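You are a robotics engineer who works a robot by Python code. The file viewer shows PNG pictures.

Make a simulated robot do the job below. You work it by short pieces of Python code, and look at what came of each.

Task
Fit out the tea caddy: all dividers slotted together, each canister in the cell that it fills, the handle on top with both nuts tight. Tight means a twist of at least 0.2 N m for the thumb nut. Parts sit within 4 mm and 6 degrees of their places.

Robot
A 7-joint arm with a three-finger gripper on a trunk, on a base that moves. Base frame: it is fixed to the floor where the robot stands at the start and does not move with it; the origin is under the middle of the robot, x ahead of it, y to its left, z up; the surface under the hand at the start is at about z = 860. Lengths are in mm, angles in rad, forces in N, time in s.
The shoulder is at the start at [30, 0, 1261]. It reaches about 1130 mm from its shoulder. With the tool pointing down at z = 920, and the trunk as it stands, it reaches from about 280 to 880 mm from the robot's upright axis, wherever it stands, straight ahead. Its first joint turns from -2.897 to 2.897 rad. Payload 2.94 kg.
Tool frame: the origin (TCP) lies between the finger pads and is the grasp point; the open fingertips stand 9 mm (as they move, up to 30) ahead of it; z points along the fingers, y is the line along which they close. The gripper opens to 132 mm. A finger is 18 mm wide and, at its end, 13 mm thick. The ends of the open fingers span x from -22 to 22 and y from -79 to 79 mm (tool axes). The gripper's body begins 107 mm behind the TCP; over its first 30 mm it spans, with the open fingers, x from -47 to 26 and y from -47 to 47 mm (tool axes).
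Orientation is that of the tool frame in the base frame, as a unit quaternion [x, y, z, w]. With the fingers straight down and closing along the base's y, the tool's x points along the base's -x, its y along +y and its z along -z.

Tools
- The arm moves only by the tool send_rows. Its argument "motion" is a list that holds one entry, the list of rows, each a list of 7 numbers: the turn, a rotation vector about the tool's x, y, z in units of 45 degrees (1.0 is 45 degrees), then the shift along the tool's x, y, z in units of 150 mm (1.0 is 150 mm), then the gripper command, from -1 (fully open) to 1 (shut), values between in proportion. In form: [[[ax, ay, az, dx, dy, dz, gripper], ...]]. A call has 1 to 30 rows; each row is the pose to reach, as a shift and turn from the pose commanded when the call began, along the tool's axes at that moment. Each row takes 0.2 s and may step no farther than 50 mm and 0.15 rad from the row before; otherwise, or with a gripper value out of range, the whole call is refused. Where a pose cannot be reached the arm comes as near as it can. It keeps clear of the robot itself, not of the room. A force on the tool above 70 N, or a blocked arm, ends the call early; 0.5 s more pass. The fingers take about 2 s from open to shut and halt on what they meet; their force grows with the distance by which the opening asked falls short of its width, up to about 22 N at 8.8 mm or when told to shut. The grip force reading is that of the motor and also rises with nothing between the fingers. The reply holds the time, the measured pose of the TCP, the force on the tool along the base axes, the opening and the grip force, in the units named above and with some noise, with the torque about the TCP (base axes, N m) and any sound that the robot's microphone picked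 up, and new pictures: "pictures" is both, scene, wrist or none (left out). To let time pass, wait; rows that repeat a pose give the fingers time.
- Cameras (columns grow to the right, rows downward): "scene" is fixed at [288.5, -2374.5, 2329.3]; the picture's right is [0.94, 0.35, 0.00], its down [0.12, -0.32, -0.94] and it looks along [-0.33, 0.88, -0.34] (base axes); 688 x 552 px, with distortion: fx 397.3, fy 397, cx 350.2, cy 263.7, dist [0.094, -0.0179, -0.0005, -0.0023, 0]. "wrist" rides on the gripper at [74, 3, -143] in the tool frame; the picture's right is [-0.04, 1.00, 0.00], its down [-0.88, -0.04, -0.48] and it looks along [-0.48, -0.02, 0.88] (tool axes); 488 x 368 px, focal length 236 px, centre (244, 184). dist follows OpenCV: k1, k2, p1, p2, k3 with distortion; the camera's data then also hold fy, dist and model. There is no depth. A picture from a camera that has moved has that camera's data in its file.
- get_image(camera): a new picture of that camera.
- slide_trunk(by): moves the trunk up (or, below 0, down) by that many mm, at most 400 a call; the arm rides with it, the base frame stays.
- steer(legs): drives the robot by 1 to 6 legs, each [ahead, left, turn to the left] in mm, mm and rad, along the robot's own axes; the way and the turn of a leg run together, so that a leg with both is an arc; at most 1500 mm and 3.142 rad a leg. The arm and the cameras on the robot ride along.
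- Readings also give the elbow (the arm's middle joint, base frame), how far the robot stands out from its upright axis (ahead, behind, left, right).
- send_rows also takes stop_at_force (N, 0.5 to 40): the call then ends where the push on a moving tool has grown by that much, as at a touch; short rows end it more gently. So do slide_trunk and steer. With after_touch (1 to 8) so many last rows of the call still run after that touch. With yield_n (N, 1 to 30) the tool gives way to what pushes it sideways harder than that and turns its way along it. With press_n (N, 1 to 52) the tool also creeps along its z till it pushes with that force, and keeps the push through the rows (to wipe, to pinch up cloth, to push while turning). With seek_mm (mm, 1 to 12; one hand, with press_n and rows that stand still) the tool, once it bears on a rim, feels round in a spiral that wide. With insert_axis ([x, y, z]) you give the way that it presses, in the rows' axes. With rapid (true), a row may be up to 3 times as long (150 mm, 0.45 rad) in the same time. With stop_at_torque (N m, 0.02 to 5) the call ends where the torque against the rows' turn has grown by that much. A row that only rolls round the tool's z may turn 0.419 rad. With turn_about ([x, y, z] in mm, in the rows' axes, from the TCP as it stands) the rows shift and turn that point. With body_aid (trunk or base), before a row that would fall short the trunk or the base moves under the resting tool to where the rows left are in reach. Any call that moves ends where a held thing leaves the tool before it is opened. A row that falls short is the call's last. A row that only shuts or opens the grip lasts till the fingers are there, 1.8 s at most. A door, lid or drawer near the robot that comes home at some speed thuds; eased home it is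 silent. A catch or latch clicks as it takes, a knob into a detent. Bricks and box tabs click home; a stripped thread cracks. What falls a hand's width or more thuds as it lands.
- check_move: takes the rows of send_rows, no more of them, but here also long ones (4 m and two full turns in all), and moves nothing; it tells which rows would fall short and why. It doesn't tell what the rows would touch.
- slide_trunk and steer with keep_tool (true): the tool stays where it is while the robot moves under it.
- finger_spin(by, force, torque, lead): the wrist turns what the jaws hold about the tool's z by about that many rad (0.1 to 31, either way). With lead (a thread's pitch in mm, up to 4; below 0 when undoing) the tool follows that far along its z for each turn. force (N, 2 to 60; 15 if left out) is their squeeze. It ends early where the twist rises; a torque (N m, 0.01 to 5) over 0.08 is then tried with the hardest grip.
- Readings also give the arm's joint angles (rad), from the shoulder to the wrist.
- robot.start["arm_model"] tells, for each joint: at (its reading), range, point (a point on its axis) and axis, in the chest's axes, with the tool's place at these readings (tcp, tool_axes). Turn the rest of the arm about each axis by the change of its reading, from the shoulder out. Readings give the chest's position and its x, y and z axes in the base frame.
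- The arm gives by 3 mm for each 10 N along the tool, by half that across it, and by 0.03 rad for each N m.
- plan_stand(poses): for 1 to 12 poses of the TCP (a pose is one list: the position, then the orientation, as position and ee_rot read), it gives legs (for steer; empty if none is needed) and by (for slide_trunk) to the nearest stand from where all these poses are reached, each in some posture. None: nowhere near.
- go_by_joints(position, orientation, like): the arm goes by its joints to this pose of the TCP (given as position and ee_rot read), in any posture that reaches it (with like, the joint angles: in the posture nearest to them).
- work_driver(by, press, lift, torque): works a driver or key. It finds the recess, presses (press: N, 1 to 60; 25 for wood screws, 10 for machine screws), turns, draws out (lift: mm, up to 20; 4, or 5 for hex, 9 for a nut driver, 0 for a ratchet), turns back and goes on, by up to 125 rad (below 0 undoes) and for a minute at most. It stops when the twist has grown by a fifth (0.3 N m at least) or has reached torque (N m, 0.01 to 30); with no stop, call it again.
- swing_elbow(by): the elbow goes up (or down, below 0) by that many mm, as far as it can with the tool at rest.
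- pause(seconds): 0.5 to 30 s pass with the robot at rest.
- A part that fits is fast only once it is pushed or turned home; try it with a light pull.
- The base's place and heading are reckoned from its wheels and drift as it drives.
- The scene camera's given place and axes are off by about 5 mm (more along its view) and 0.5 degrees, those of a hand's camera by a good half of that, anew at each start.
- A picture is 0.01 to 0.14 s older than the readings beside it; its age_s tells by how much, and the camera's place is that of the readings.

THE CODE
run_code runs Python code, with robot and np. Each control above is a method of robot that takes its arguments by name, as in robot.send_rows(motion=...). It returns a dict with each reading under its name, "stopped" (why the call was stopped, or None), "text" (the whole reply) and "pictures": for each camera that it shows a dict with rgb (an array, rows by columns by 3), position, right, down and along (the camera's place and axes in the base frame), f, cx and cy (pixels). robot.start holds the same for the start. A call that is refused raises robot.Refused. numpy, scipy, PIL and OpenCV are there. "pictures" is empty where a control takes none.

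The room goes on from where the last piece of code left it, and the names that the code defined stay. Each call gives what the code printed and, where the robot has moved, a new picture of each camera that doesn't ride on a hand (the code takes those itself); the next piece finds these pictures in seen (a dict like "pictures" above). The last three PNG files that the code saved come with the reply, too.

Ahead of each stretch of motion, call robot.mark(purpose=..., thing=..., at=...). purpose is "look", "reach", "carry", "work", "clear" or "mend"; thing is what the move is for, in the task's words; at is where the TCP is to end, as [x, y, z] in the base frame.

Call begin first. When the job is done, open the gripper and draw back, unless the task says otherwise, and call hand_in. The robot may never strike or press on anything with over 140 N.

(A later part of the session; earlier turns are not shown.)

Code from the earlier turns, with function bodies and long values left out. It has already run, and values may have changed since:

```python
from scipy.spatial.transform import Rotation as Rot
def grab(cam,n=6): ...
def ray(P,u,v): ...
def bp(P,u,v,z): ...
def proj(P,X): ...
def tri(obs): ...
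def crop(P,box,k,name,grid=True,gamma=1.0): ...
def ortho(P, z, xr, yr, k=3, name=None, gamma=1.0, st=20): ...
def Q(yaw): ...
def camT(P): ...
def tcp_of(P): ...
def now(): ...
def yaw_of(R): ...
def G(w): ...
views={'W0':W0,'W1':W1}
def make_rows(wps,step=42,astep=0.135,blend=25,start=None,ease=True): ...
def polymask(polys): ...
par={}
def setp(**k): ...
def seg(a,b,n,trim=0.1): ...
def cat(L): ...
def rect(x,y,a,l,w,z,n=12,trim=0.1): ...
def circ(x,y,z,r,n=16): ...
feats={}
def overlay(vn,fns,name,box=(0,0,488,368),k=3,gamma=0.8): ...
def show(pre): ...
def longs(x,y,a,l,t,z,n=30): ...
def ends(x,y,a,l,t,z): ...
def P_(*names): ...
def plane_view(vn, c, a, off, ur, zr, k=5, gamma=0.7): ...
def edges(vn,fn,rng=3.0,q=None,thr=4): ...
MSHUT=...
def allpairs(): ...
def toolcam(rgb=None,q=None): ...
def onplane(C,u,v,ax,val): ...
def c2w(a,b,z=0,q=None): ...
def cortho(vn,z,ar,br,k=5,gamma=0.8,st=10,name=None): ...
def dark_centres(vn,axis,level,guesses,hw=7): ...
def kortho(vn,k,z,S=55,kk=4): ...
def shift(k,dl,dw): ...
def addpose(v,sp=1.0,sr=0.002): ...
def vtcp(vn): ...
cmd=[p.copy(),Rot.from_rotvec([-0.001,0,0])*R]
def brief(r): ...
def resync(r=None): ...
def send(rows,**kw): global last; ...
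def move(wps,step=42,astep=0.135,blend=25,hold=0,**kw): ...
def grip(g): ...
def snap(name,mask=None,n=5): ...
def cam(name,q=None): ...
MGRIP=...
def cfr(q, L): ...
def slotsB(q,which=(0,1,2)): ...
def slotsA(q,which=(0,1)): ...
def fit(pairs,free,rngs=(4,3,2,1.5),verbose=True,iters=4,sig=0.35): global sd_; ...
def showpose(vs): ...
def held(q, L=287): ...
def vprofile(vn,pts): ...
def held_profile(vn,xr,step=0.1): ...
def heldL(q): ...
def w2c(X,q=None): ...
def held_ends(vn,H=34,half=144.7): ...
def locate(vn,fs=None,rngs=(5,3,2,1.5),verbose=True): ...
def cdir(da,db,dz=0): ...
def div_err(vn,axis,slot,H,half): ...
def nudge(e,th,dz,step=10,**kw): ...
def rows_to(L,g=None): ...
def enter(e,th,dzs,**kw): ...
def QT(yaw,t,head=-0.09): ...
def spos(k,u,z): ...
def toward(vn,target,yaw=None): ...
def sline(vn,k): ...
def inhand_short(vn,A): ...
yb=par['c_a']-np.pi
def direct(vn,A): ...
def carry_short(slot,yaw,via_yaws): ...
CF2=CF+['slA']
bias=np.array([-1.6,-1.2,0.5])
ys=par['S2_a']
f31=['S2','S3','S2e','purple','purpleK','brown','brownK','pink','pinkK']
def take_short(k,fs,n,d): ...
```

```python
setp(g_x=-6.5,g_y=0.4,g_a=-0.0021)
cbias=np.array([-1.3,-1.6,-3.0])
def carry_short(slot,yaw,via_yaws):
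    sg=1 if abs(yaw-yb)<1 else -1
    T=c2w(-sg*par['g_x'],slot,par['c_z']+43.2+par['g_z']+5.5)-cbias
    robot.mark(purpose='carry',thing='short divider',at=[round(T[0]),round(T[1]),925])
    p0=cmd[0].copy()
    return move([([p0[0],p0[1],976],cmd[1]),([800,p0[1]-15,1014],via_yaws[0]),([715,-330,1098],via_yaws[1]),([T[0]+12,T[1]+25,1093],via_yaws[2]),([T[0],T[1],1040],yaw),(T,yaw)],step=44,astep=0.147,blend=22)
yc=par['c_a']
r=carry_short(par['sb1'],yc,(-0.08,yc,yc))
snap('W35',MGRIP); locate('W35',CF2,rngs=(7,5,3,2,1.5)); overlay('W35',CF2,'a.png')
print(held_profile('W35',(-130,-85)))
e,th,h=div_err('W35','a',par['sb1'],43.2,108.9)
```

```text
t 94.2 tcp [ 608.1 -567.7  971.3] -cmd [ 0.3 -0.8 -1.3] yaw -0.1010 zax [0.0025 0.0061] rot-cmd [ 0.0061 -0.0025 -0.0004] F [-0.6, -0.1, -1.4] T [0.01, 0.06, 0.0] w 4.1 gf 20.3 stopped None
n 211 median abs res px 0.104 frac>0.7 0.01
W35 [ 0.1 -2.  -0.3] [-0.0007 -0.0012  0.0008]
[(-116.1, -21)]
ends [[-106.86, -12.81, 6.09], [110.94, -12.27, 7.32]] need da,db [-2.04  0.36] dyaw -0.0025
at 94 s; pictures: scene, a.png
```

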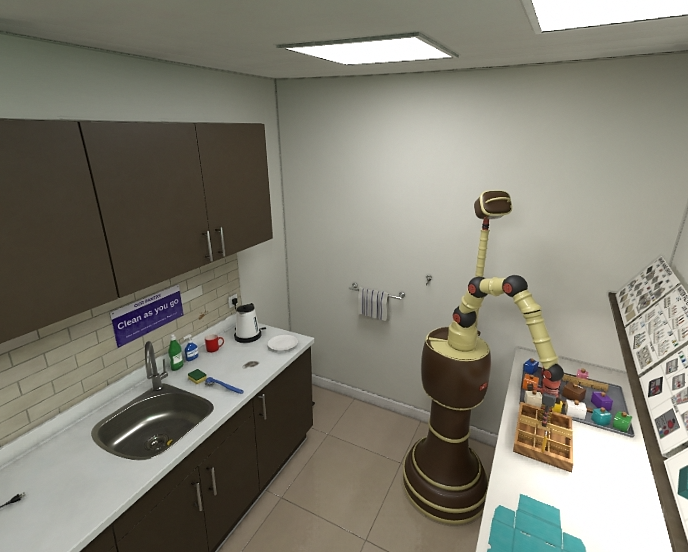

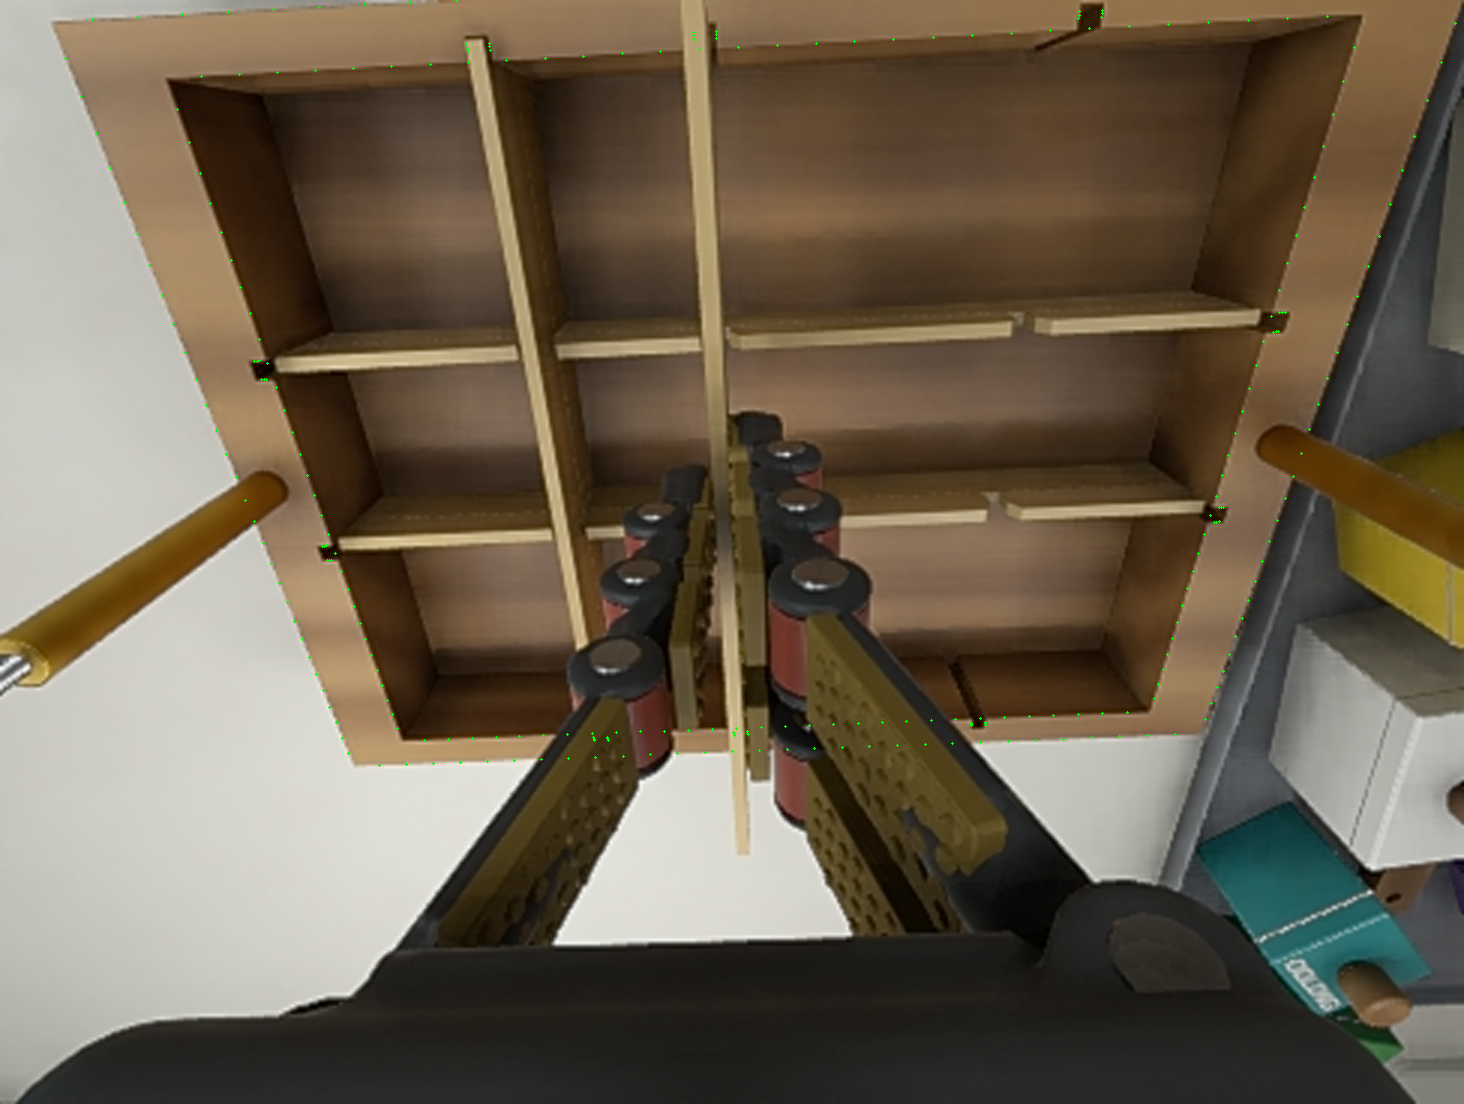

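```python
setp(g_x=-7.0)
e,th,h=div_err('W35','a',par['sb1'],43.2,108.9)
r=enter(e*0.85,th*0.8,[(h.min()-2.5)*f for f in(0.6,1,1)])
snap('W36',MGRIP); locate('W36',CF2); e,th,h=div_err('W36','a',par['sb1'],43.2,108.9)
crop(views['W36'],(200,0,270,50),9,'c.png')
```

```text
ends [[-106.36, -12.81, 6.09], [111.44, -12.27, 7.32]] need da,db [-2.54  0.36] dyaw -0.0025
t 95.1 tcp [ 605.5 -567.8  967.7] -cmd [-0.2 -1.4 -1.2] yaw -0.1010 zax [0.0019 0.0054] rot-cmd [ 0.0054 -0.0019  0.0016] F [0.3, -0.6, -0.1] T [0.01, 0.01, -0.01] w 4.1 gf 19.8 stopped None
n 218 median abs res px 0.119 frac>0.7 0.04
W36 [ 0.7 -1.  -1.4] [-0.0002 -0.0014  0.0013]
ends [[-108.68, -12.44, 1.93], [109.12, -11.8, 3.08]] need da,db [-0.22 -0.06] dyaw -0.0030
at 95 s; pictures: scene, c.png
```

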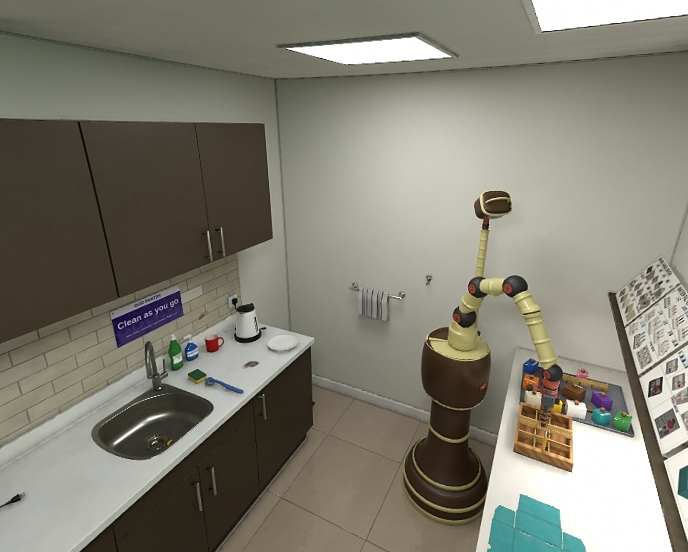

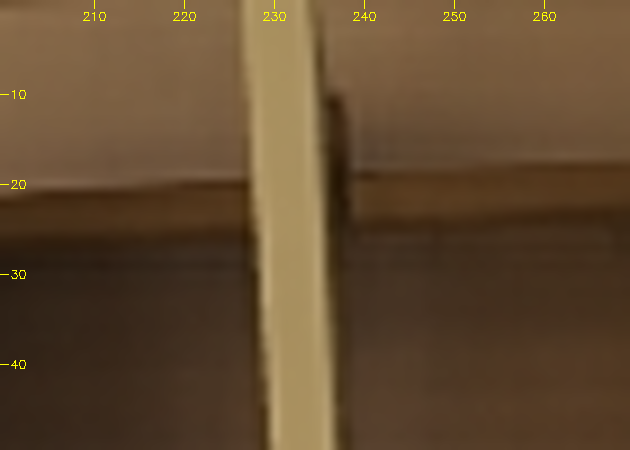

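```python
r=enter([-0.1,0],-0.001,[1,2,3,4,5,6.5,8.5,11,14,18,22,26,30,34,37,39.5,41,42],stop_at_force=3)
snap('W37',MGRIP); locate('W37',CF2); e,th,h=div_err('W37','a',par['sb1'],43.2,108.9)
print(held_profile('W37',(-130,-85)))
overlay('W37',CF2,'a.png')
```

```text
t 97.3 tcp [ 604.4 -568.5  960.2] -cmd [-1.2 -2.  33.3] yaw -0.1022 zax [0.0056 0.0056] rot-cmd [ 0.0056 -0.0056  0.0014] F [0.5, 0.7, 0.5] T [0.02, 0.03, 0.01] w 4.1 gf 19.7 stopped stopped in row 9: the force on the tool changed by as much as was asked; the commanded pose now lies on the row's line, as far along as the tool got
    ["stopped in row 9: the force on the tool changed by as much as was asked; the commanded pose now lies on the row's line, as far along as the tool got"]
n 218 median abs res px 0.115 frac>0.7 0.04
W37 [-0.8 -1.3 -0.7] [-0.0004 -0.0004  0.0007]
ends [[-110.1, -12.65, -5.43], [107.69, -12.4, -3.67]] need da,db [1.21 0.35] dyaw -0.0012
[(-113.3, -17)]
at 97 s; pictures: scene, a.png
```

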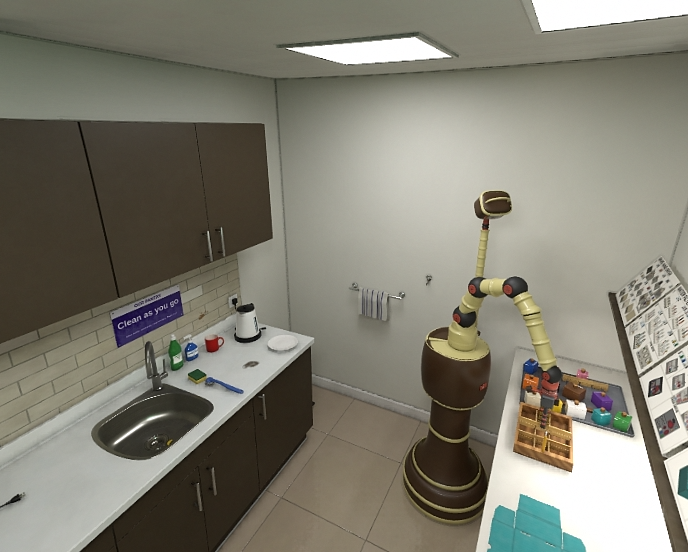

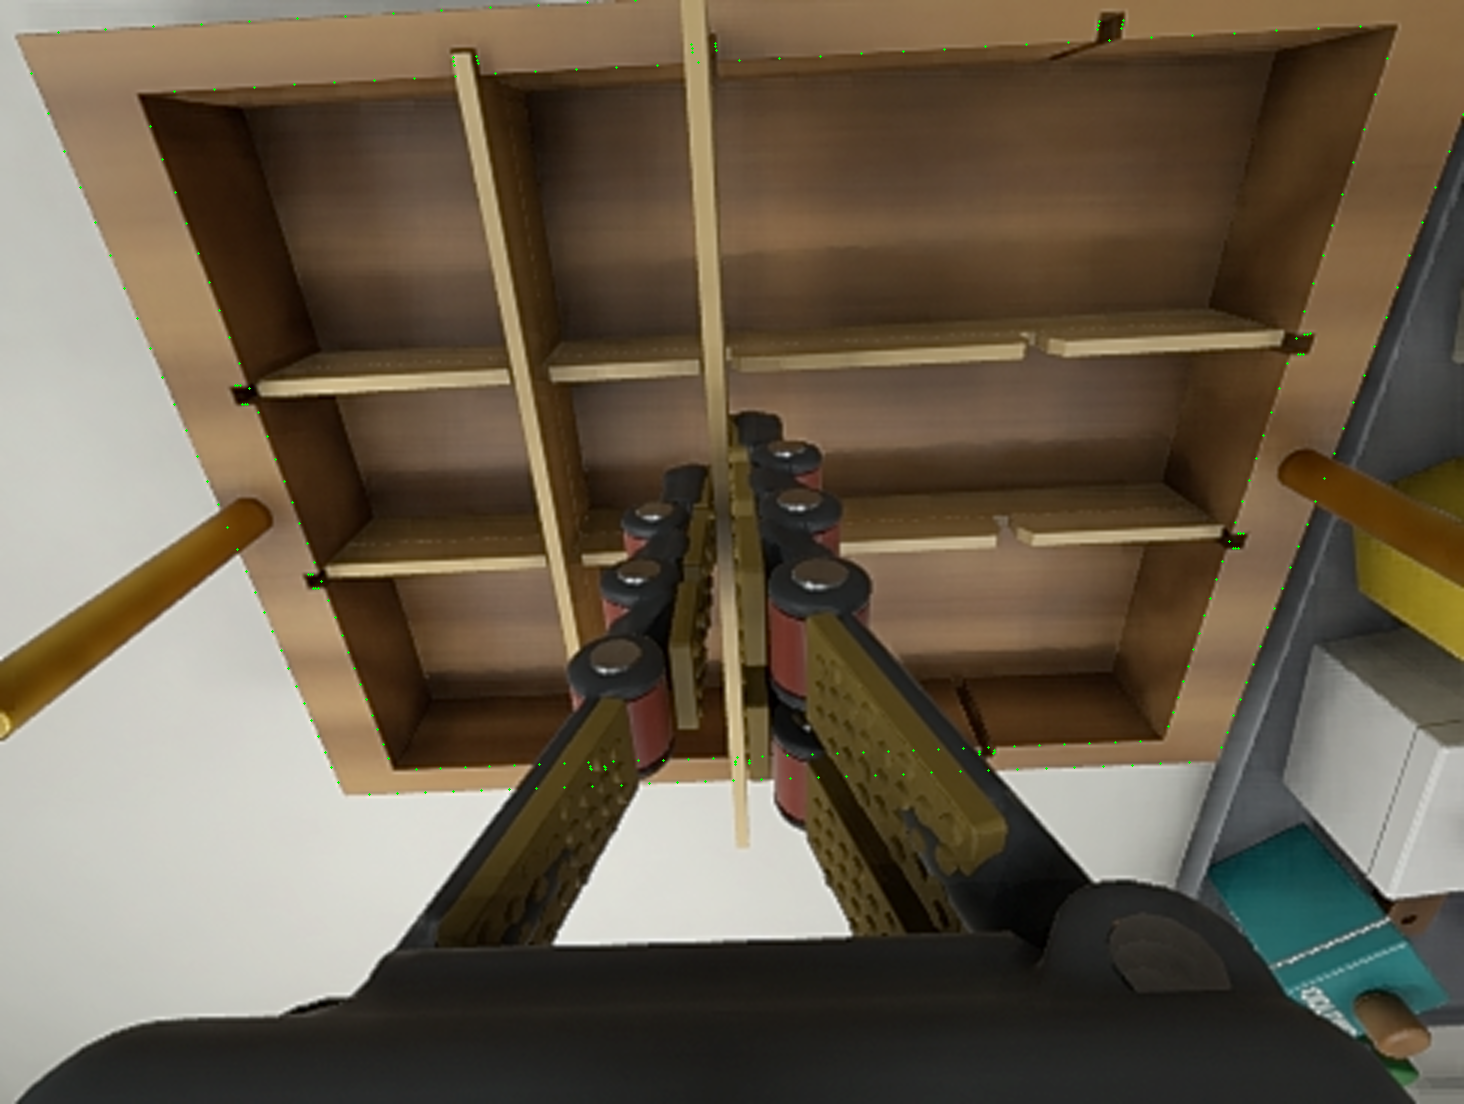

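```python
R=Rot.from_rotvec(cdir(0,1,0)*-0.017)*cmd[1]
r=send(rows_to([(cmd[0]+cdir(1.2,0.3,-d),R) for d in(0,1,2.5,4.5,7,10,14,18,22,26,29,32,33.5,35)]),stop_at_force=3)
snap('W38',MGRIP); locate('W38',CF2); setp(gp_a=-0.0175); e,th,h=div_err('W38','a',par['sb1'],43.2,108.9)
print(held_profile('W38',(-130,-85)))
overlay('W38',CF2,'a.png')
```

```text
t 100.4 tcp [ 605.8 -568.3  928.1] -cmd [0.2 0.  2.9] yaw -0.1016 zax [0.0199 0.0025] rot-cmd [-0.0015  0.0027  0.0006] F [-0.1, 0.2, -0.3] T [-0.01, 0.0, 0.0] w 4.1 gf 19.0 stopped stopped in row 13: the force on the tool changed by as much as was asked; the commanded pose now lies on the row's line, as far along as the tool got
    ["stopped in row 13: the force on the tool changed by as much as was asked; the commanded pose now lies on the row's line, as far along as the tool got"]
n 174 median abs res px 0.104 frac>0.7 0.06
W38 [-0.2  0.5  0.3] [ 0.0016 -0.0008  0.0003]
ends [[-109.34, -12.4, -36.25], [108.49, -12.08, -35.66]] need da,db [0.42 0.07] dyaw -0.0015
[(-116.1, -16)]
at 100 s; pictures: scene, a.png
```

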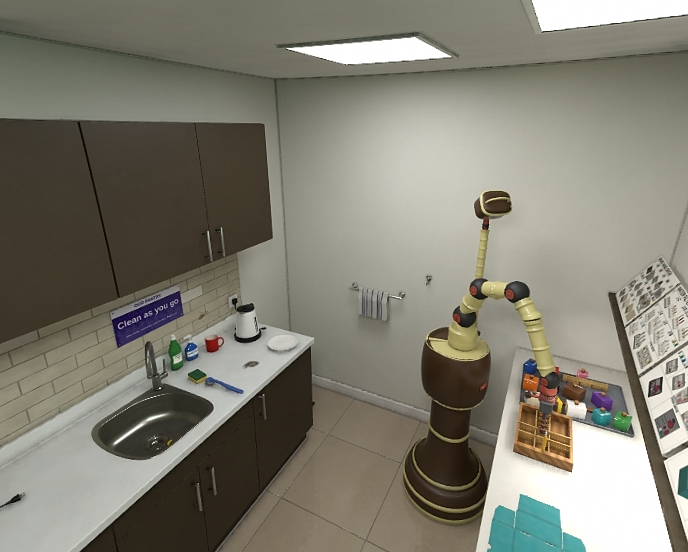

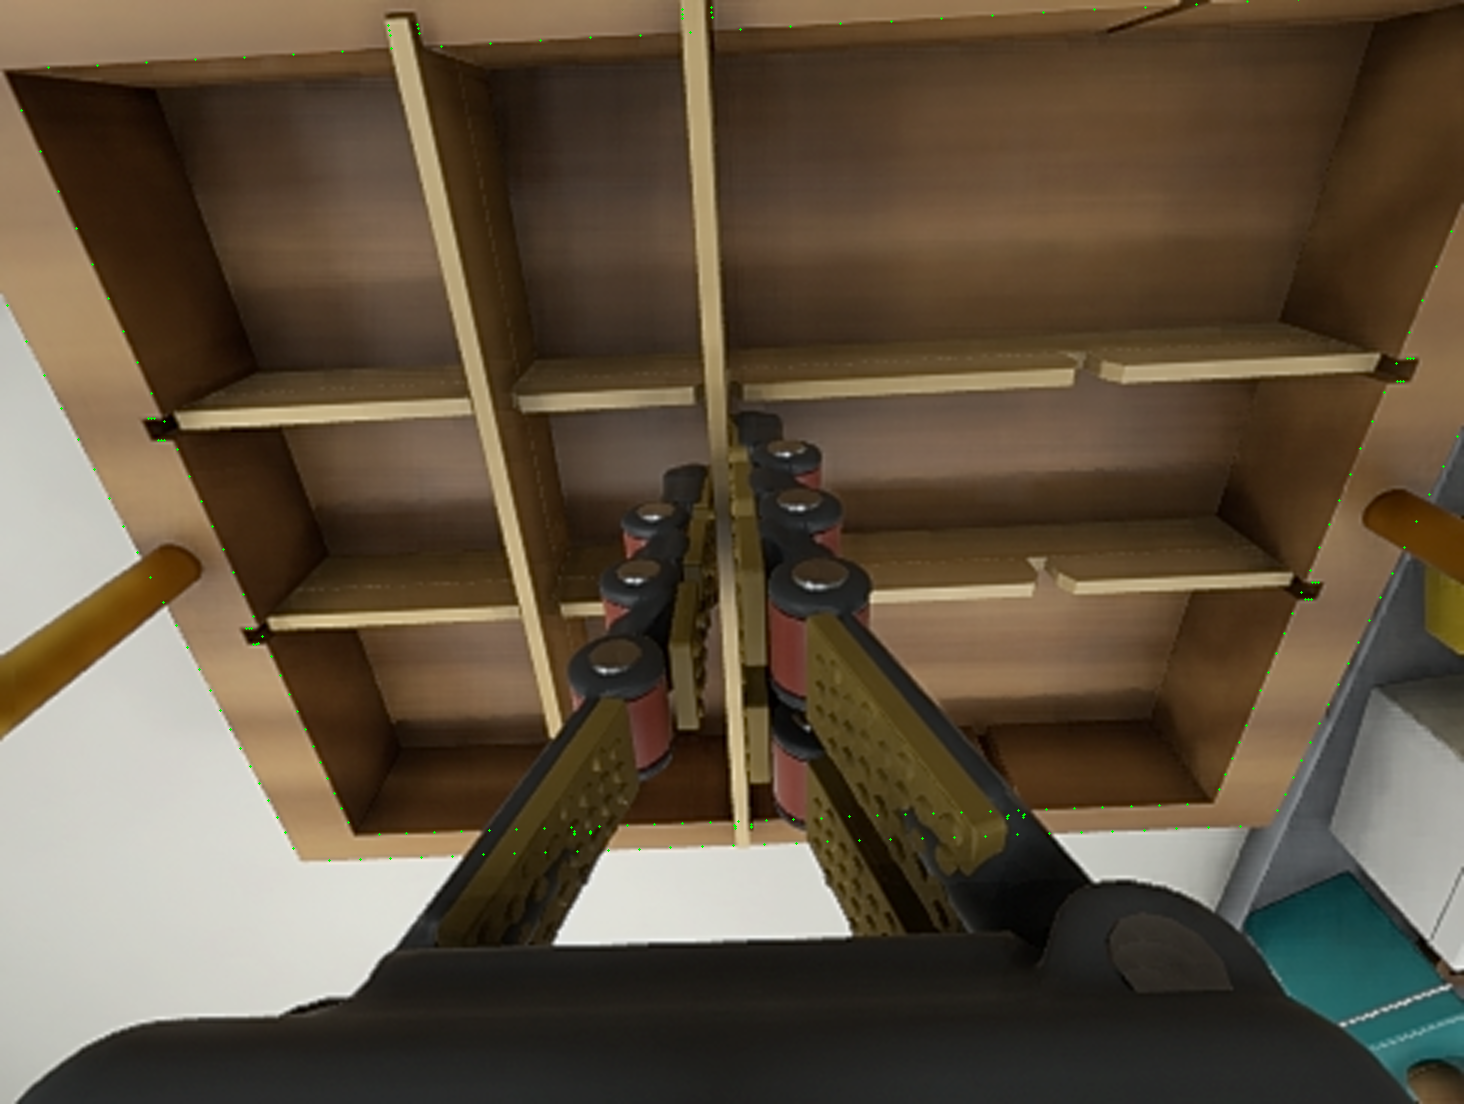

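```python
r=enter([0.2,0],0,[1,2,3,3.8],stop_at_force=6)
snap('W39',MGRIP); locate('W39',CF2); e,th,h=div_err('W39','a',par['sb1'],43.2,108.9)
print(held_profile('W39',(-130,-85)))
```

```text
t 101.4 tcp [ 606.1 -567.5  925.7] -cmd [0.1 0.8 1.4] yaw -0.1021 zax [0.0192 0.0056] rot-cmd [ 0.0031  0.0007 -0.0005] F [-1.1, -1.1, 1.1] T [-0.04, -0.04, 0.01] w 4.1 gf 19.9 stopped None
n 167 median abs res px 0.119 frac>0.7 0.02
W39 [ 0.3 -2.  -0.1] [-0.0012 -0.0012  0.0007]
ends [[-108.27, -12.53, -38.92], [109.56, -12.21, -38.41]] need da,db [-0.65  0.2 ] dyaw -0.0015
[(-117.6, -36), (-114.9, 7)]
at 101 s; pictures: scene
```

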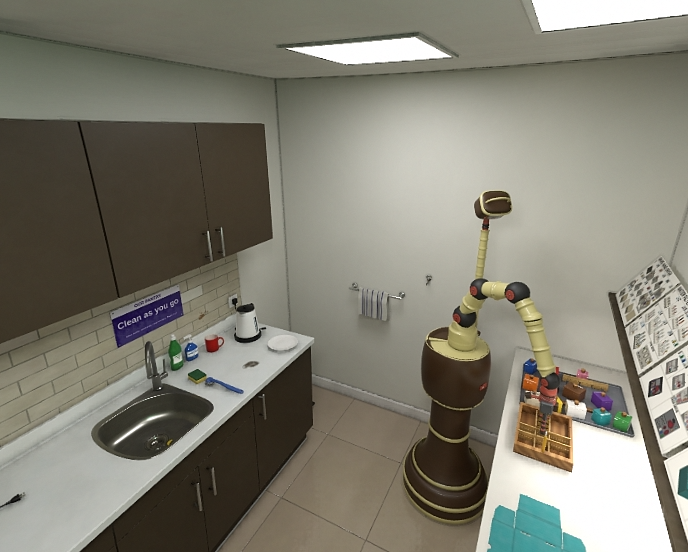

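```python
setp(pink_z=par['zlid'])
feats['pink']=lambda q: rect(q['pink_x'],q['pink_y'],q['pink_a'],q['pink_l']+q['gap'],q['pink_w']+q['gap'],q['pink_z'])
feats['pinkK']=lambda q: circ(q['pink_x'],q['pink_y'],q['pink_z']+q['kh'],q['rknob'],24)
fit([(v,f) for v in('W3','W4','W20','W23','W25','W31','W32') for f in('pink','pinkK')],['pink_x','pink_y','pink_a','pink_z'],rngs=(3,2,1.5)); show(['pink'])
TC=toolcam()
for nm,(u,v) in {'tip outer':(268,138),'k1 outer':(283.5,151),'k2 outer':(291.5,167),'k3 outer':(303.5,191),'k1 centre':(271,150),'k2 centre':(276,165),'k3 centre':(286,189)}.items():
    print(nm,onplane(TC,u,v,0,22.5).round(1))
for nm,(u,v) in {'tip outer':(214,157),'k1 outer':(199,172),'k2 outer':(190,193),'k3 outer':(177,221)}.items():
    print(nm,onplane(TC,u,v,0,9.5).round(1))
Xp=rect(par['pink_x'],par['pink_y'],par['pink_a'],par['pink_l'],par['pink_w'],925,2,0)[0]
a=par['S3_a']; d=Xp[:,:2]-[par['S3_x'],par['S3_y']]; print(np.c_[d@[np.cos(a),np.sin(a)],d@[-np.sin(a),np.cos(a)]].round(1)[::2])
ortho(cam('W31'),par['pink_z'],(790,910),(-60,60),6,'a.png',st=10); ortho(cam('W31'),865.3,(790,910),(-60,60),6,'b.png',st=10)
```

```text
n 245 median abs res px 0.195 frac>0.7 0.09
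{'pink_x': 849.2, 'pink_y': 16.1, 'pink_a': -0.1484, 'pink_l': 51.5, 'pink_w': 45.7, 'pink_z': 925.5}
tip outer [22.5 21.  21.5]
k1 outer [22.5 28.  -5.8]
k2 outer [ 22.5  28.6 -29.7]
k3 outer [ 22.5  29.2 -55. ]
k1 centre [22.5 20.6 -3.1]
k2 centre [ 22.5  20.9 -26.3]
k3 centre [ 22.5  22.1 -52.6]
tip outer [  9.5 -19.4  22.1]
k1 outer [  9.5 -26.5  -3.3]
k2 outer [  9.5 -27.  -30.3]
k3 outer [  9.5 -28.  -55.6]
[[ 15.   62.5]
 [-36.4  66.4]
 [-39.9  20.8]
 [ 11.6  16.9]]
at 101 s; pictures: a.png, b.png
```

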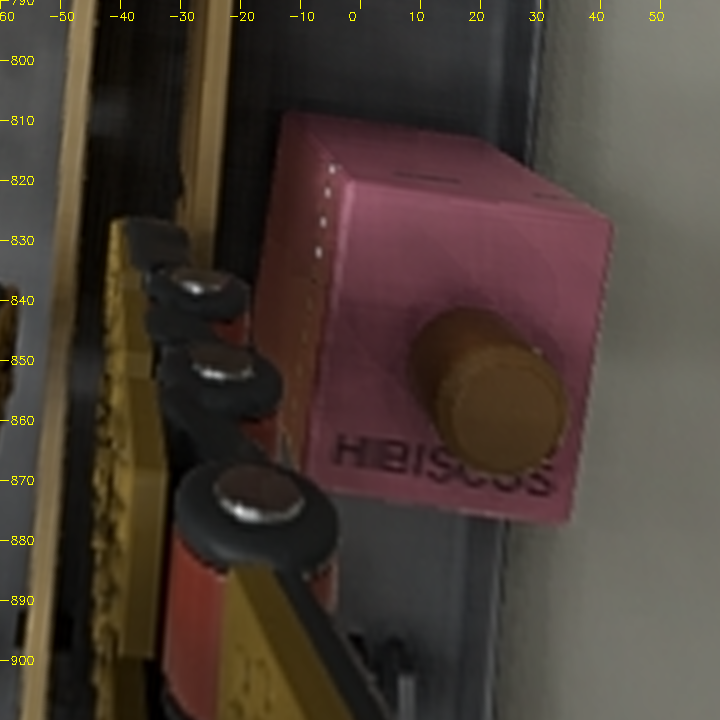

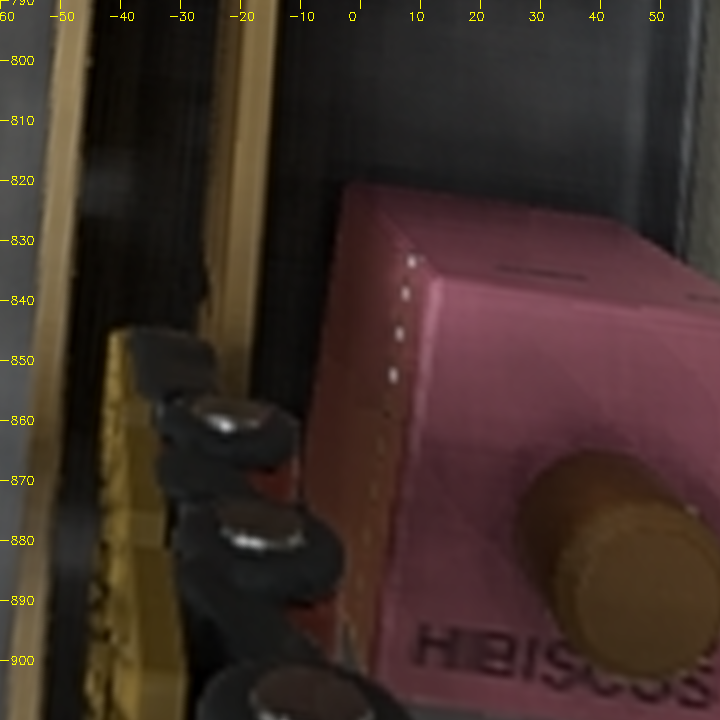

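```python
robot.mark(purpose='clear',thing='short divider',at=[606,-568,990])
grip(G(15))
bias=np.array([0.0,0.5,2.0])
robot.mark(purpose='reach',thing='short divider',at=spos('S3',-70,918).round(0).tolist())
ys=par['S3_a']
r=move([(cmd[0]+[0,0,65],cmd[1]),([715,-470,1003],ys),([780,-110,1000],ys),(spos('S3',-70,972)-bias,ys),(spos('S3',-70,946)-bias,ys)],step=44,astep=0.147,blend=22)
f40=['S3','S3e','purple','purpleK','brown','brownK','pink','pinkK','red','redK','black']
snap('W40',MSHUT); fit([('W40',f) for f in f40],addpose('W40',1.5,0.001),rngs=(5,3,2,1.5)); showpose(['W40']); print(sline('W40','S3')); direct('W40',sline('W40','S3'))
overlay('W40',f40,'a.png')
```

```text
t 102.2 tcp [ 605.9 -567.6  924.9] -cmd [-0.1  0.7  0.6] yaw -0.1011 zax [0.0181 0.0034] rot-cmd [0.0009 0.0018 0.0005] F [-0.1, -0.7, 0.2] T [0.02, -0.04, -0.01] w 15.1 gf 0.1 stopped None
    ['mean force: [0.17, -0.1, -0.06]']
t 106.8 tcp [788.7 -20.7 946.7] -cmd [-0.1  1.   2.7] yaw -0.0774 zax [ 0.001  -0.0039] rot-cmd [-0.0039 -0.001  -0.0047] F [0.0, -0.4, 0.1] T [-0.01, -0.01, -0.01] w 15.1 gf 0.0 stopped None
n 153 median abs res px 0.29 frac>0.7 0.2
W40 [-1.  -0.6 -0.3] [ 0.0009  0.0011 -0.0002]
[[ 3.72026049e+01  2.58363350e-02  3.75555373e+01]
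 [-1.80594774e+02  1.09413208e+00  3.75752457e+01]]
n 113 median abs res px 0.228 frac>0.7 0.06
{'g_x': -71.7, 'g_y': 0.2398, 'g_a': -0.0037, 'g_t': 4.2, 'g_z': 37.6, 'gp_a': -0.0001, 'g_L': 217.8}
at 107 s; pictures: scene, a.png
```

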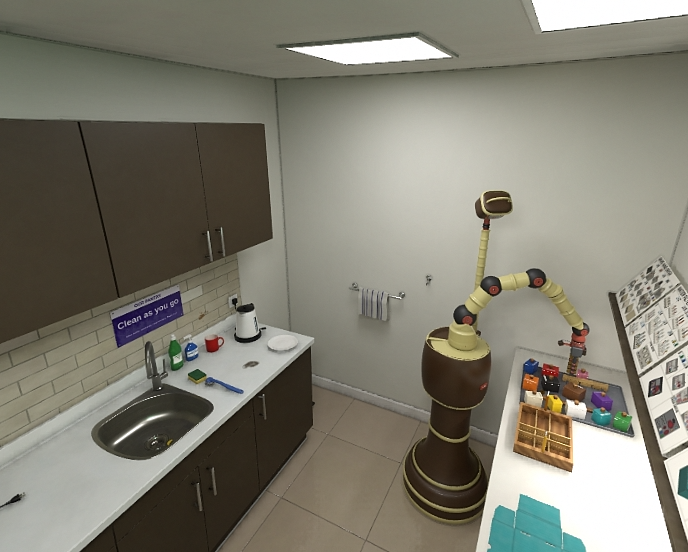

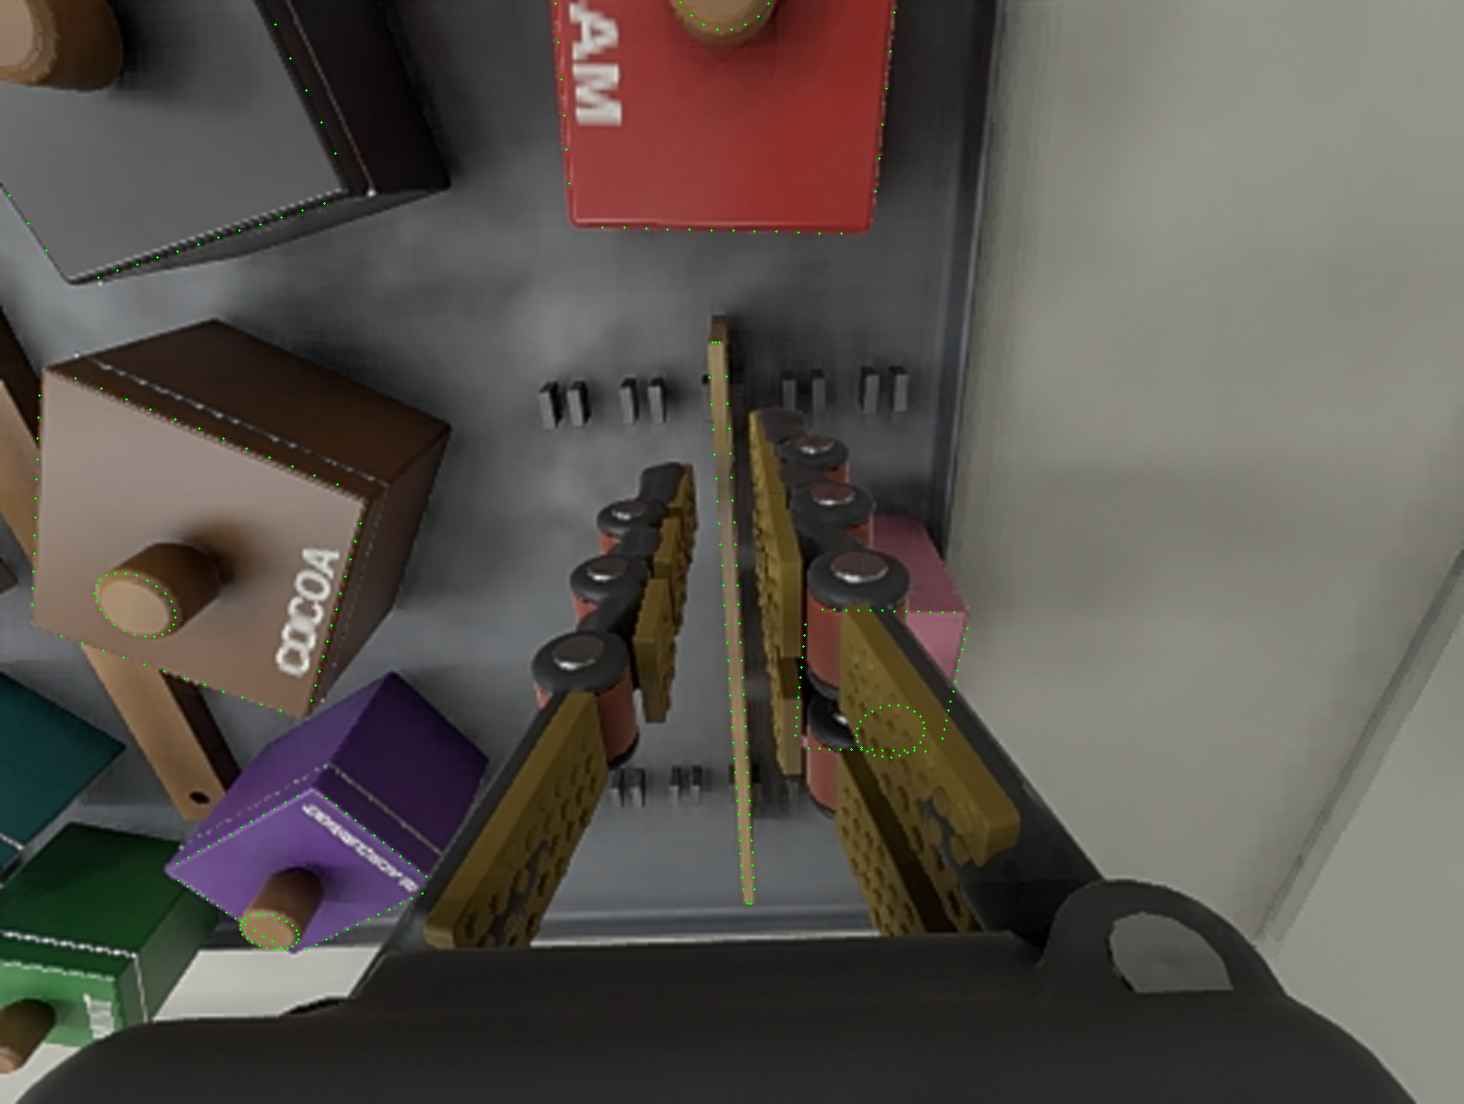

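```python
ok=take_short('S3',f40,41,np.array([0.8,-0.1,-28.3]))
if ok: print(held_profile('W42',(25,50)),held_profile('W43',(25,50)),par['g_x']+108.9)
```

```text
t 107.9 tcp [789.1 -20.6 918.2] -cmd [-0.5  1.2  2.5] yaw -0.0789 zax [-0.0006 -0.0031] rot-cmd [-0.0031  0.0005 -0.0063] F [0.1, -0.6, 1.1] T [0.01, -0.01, 0.0] w 15.1 gf 0.0 stopped None
n 94 median abs res px 0.289 frac>0.7 0.16
n 105 median abs res px 0.253 frac>0.7 0.18
{'g_x': -69.1, 'g_y': -0.2203, 'g_a': -0.0045, 'g_t': 4.2, 'g_z': 8.7, 'gp_a': -0.0008, 'g_L': 217.8}
t 108.9 tcp [789.7 -20.3 917.9] -cmd [0.1 1.5 2.2] yaw -0.0779 zax [-0.0018 -0.0048] rot-cmd [-0.0048  0.0018 -0.0053] F [-0.6, -0.3, 0.3] T [-0.03, 0.04, -0.03] w 3.9 gf 19.8 stopped None
    ['mean force: [0.01, 0.03, -0.08]']
n 46 median abs res px 0.353 frac>0.7 0.15
[[  40.2717952    -0.43353069    8.55484373]
 [-177.5249962     0.74361471    8.44536281]]
n 66 median abs res px 0.192 frac>0.7 0.05
{'g_x': -68.6, 'g_y': 0.3632, 'g_a': -0.0018, 'g_t': 4.2, 'g_z': 8.5, 'gp_a': 0.0005, 'g_L': 217.8}
n 33 median abs res px 0.158 frac>0.7 0.0
{'g_x': -68.6, 'g_y': 0.4747, 'g_a': -0.0014, 'g_t': 4.2, 'g_z': 8.5, 'gp_a': 0.0005, 'g_L': 217.8}
far end [] model -177.52660050131553
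t 110.5 tcp [789.9 -22.4 938.7] -cmd [ 0.3 -0.3  3. ] yaw -0.0780 zax [-0.0024 -0.0041] rot-cmd [-0.0041  0.0024 -0.0053] F [-0.6, -0.6, -0.9] T [0.02, 0.01, -0.02] w 3.9 gf 19.4 stopped None
[] [(99.0, 7), (100.7, -74)]
[(25.8, 4), (37.9, 5), (39.2, -51), (40.9, 4), (44.0, -9), (46.4, 33)] [(38.0, 6), (39.2, -52), (40.8, 6), (44.0, -7), (46.4, 36)] 40.27339949868448
at 111 s; pictures: scene, a.png
```

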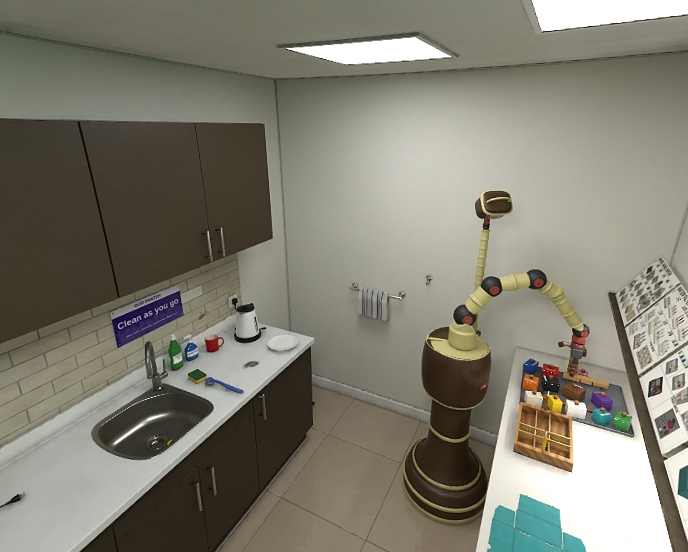

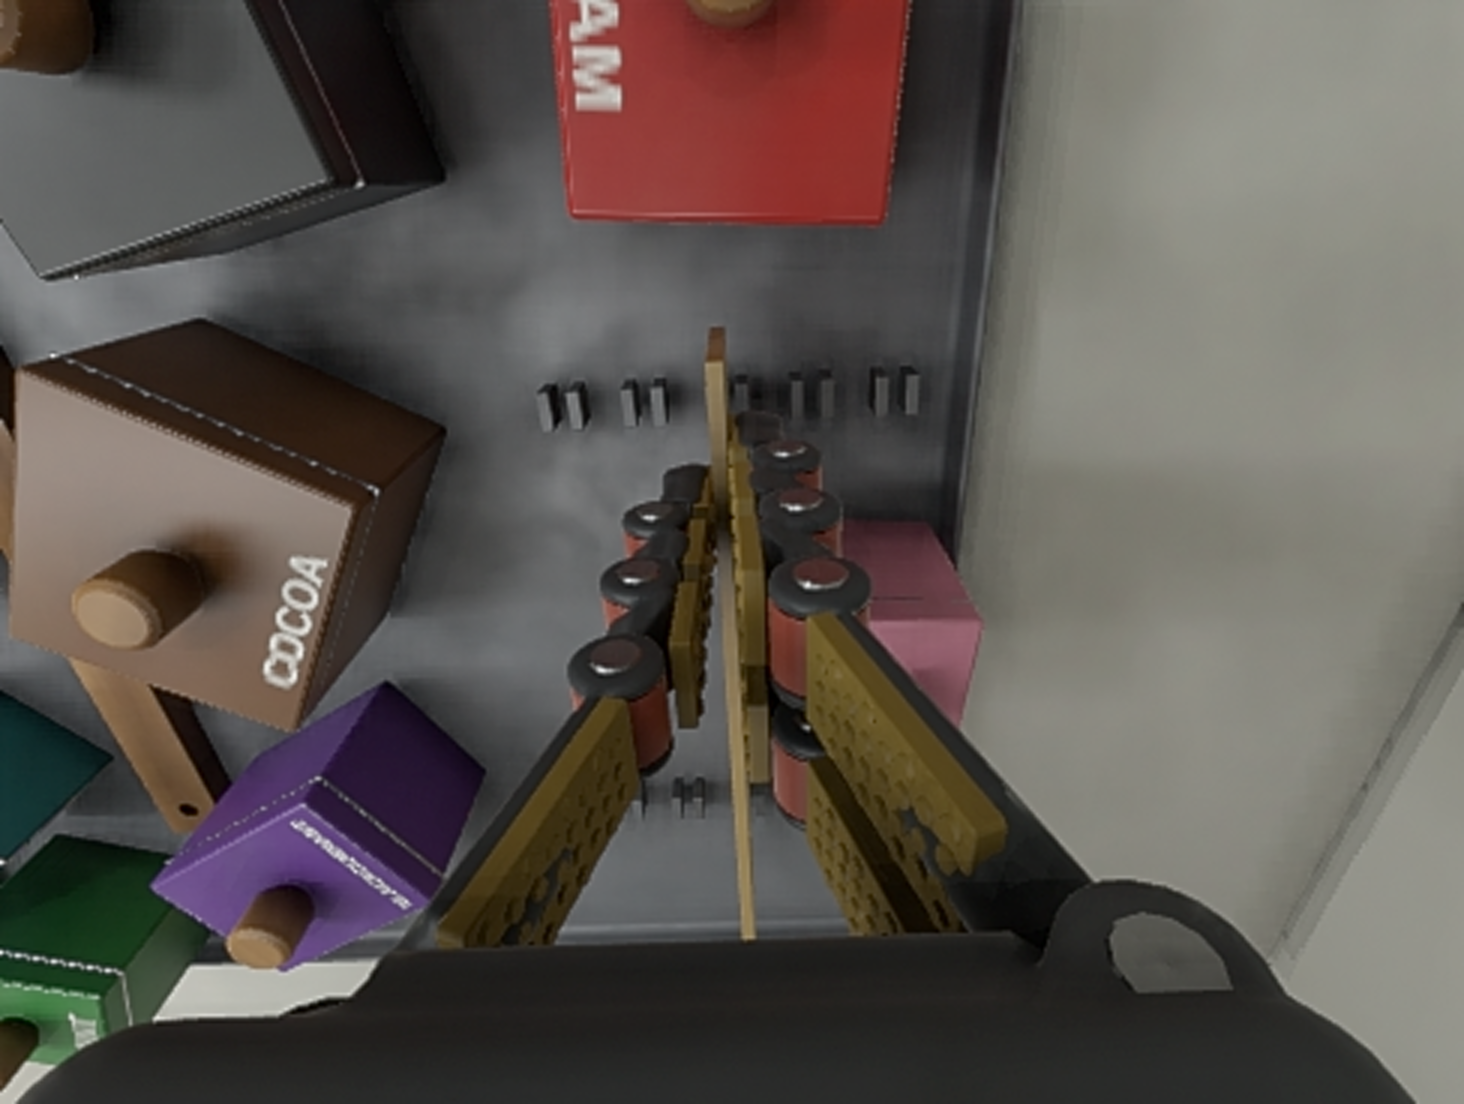

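```python
setp(g_x=-69.5,g_y=0.42,g_a=-0.0017)
T=c2w(-par['g_x'],par['sb2'],par['c_z']+43.2+par['g_z']+7)-np.array([0,0.3,0])
robot.mark(purpose='carry',thing='short divider',at=[round(T[0]),round(T[1]),925])
p0=cmd[0].copy()
r=move([([p0[0],p0[1],1008],cmd[1]),([765,-160,1085],-0.9),([725,-340,1098],-2.0),([T[0]+5,T[1]+15,1093],-3.05),([T[0],T[1],1040],yb),(T,yb)],step=44,astep=0.147,blend=22)
print(r['joint angles'])
snap('W44',MGRIP); locate('W44',CF2,rngs=(7,5,3,2,1.5)); overlay('W44',CF2,'a.png')
print(held_profile('W44',(25,50)))
e,th,h=div_err('W44','a',par['sb2'],43.2,108.9)
```

```text
t 116.4 tcp [ 688.1 -487.2  973.3] -cmd [-2.9  0.7  2.9] yaw 3.0328 zax [-0.0042 -0.0003] rot-cmd [-0.0003  0.0042 -0.0082] F [1.0, 0.2, 0.2] T [0.0, -0.01, -0.01] w 3.9 gf 20.1 stopped None
[-0.056, 0.4, 0.63, 1.504, -0.002, 0.604, 2.765]
n 191 median abs res px 0.129 frac>0.7 0.04
W44 [ 0.4 -0.7  0.6] [ 0.0005 -0.0003  0.0024]
[(33.7, 5), (39.0, -11), (41.7, 7), (42.7, 7), (44.1, -25), (45.6, 5), (46.5, -90)]
ends [[105.65, 75.96, 9.58], [-112.15, 76.85, 10.55]] need da,db [3.25 0.52] dyaw 0.0041
at 116 s; pictures: scene, a.png
```

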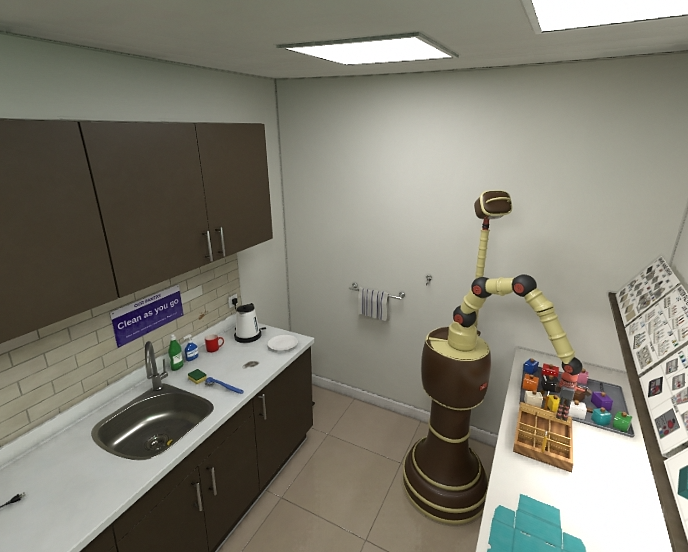

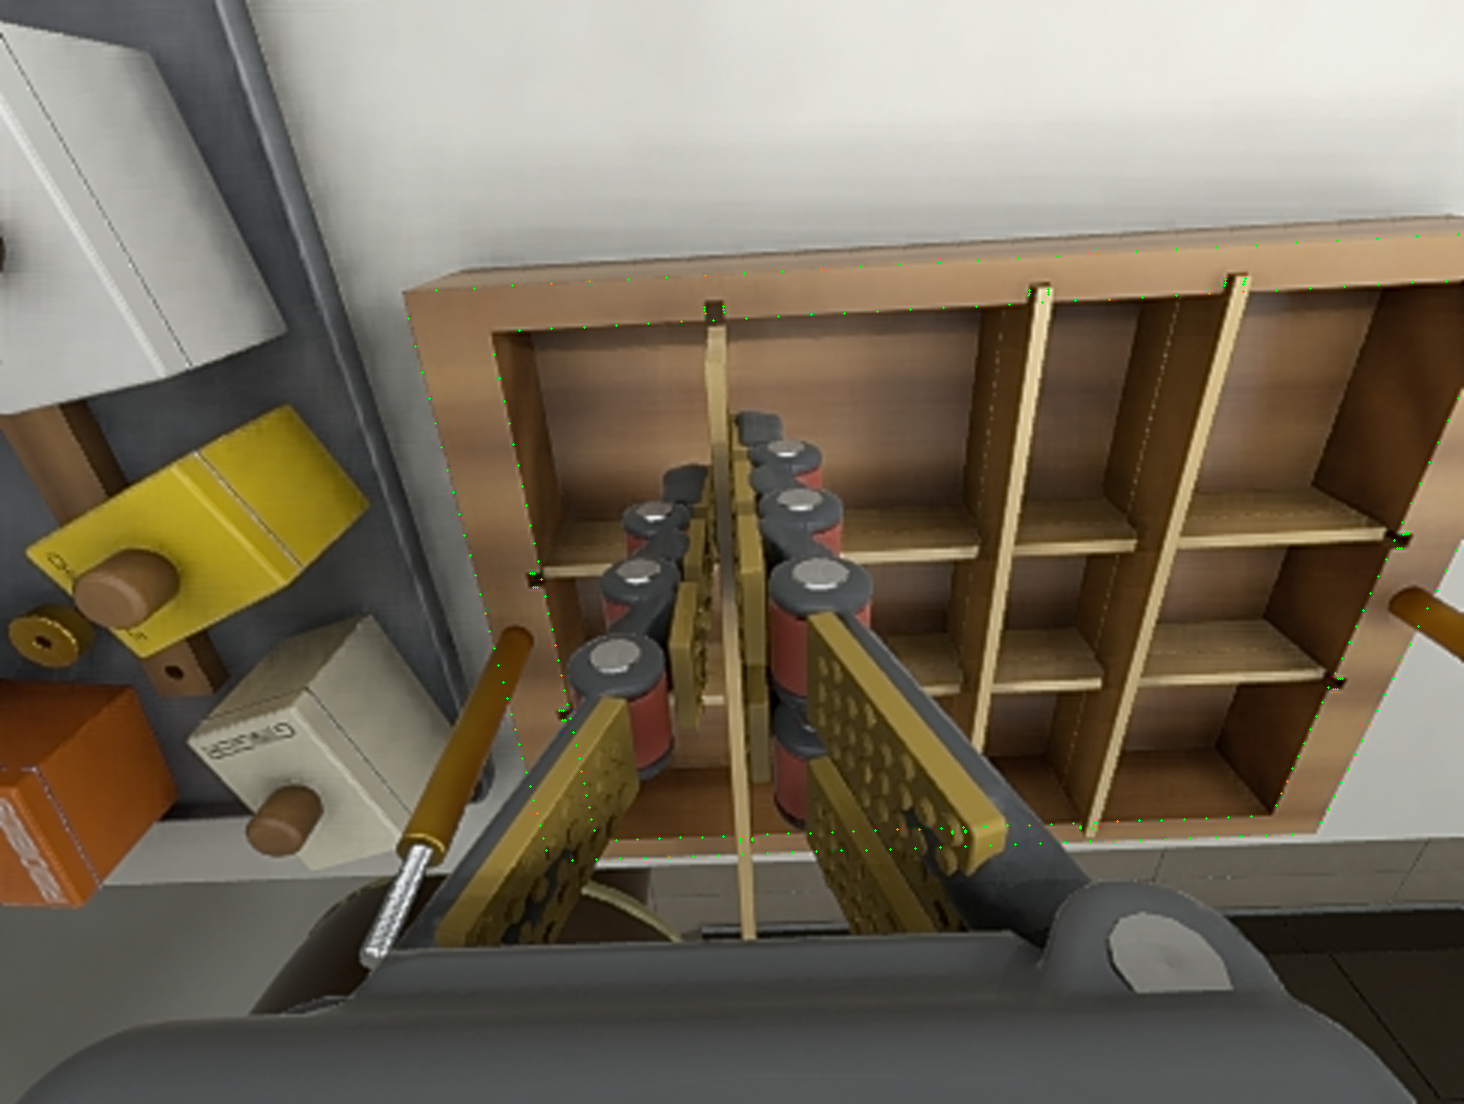

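```python
r=enter([2.7,0.7],0.0,[(h.min()-2.5)*f for f in(0.6,1,1)])
snap('W45',MGRIP); locate('W45',CF2); e,th,h=div_err('W45','a',par['sb2'],43.2,108.9)
crop(views['W45'],(215,85,265,135),12,'c.png'); crop(views['W45'],(220,255,280,315),10,'b.png')
```

```text
t 117.9 tcp [ 692.4 -488.1  966.2] -cmd [-1.4 -0.7  2.9] yaw 3.0372 zax [-0.0045  0.0003] rot-cmd [ 0.0003  0.0045 -0.0038] F [-0.5, -0.1, -0.5] T [-0.04, -0.03, -0.01] w 3.9 gf 19.9 stopped None
n 187 median abs res px 0.147 frac>0.7 0.06
W45 [ 0.   0.5 -1.1] [ 0.0009 -0.0003 -0.0006]
ends [[109.63, 76.16, 1.6], [-108.17, 76.73, 2.66]] need da,db [-0.73  0.47] dyaw 0.0026
at 118 s; pictures: scene, c.png, b.png
```

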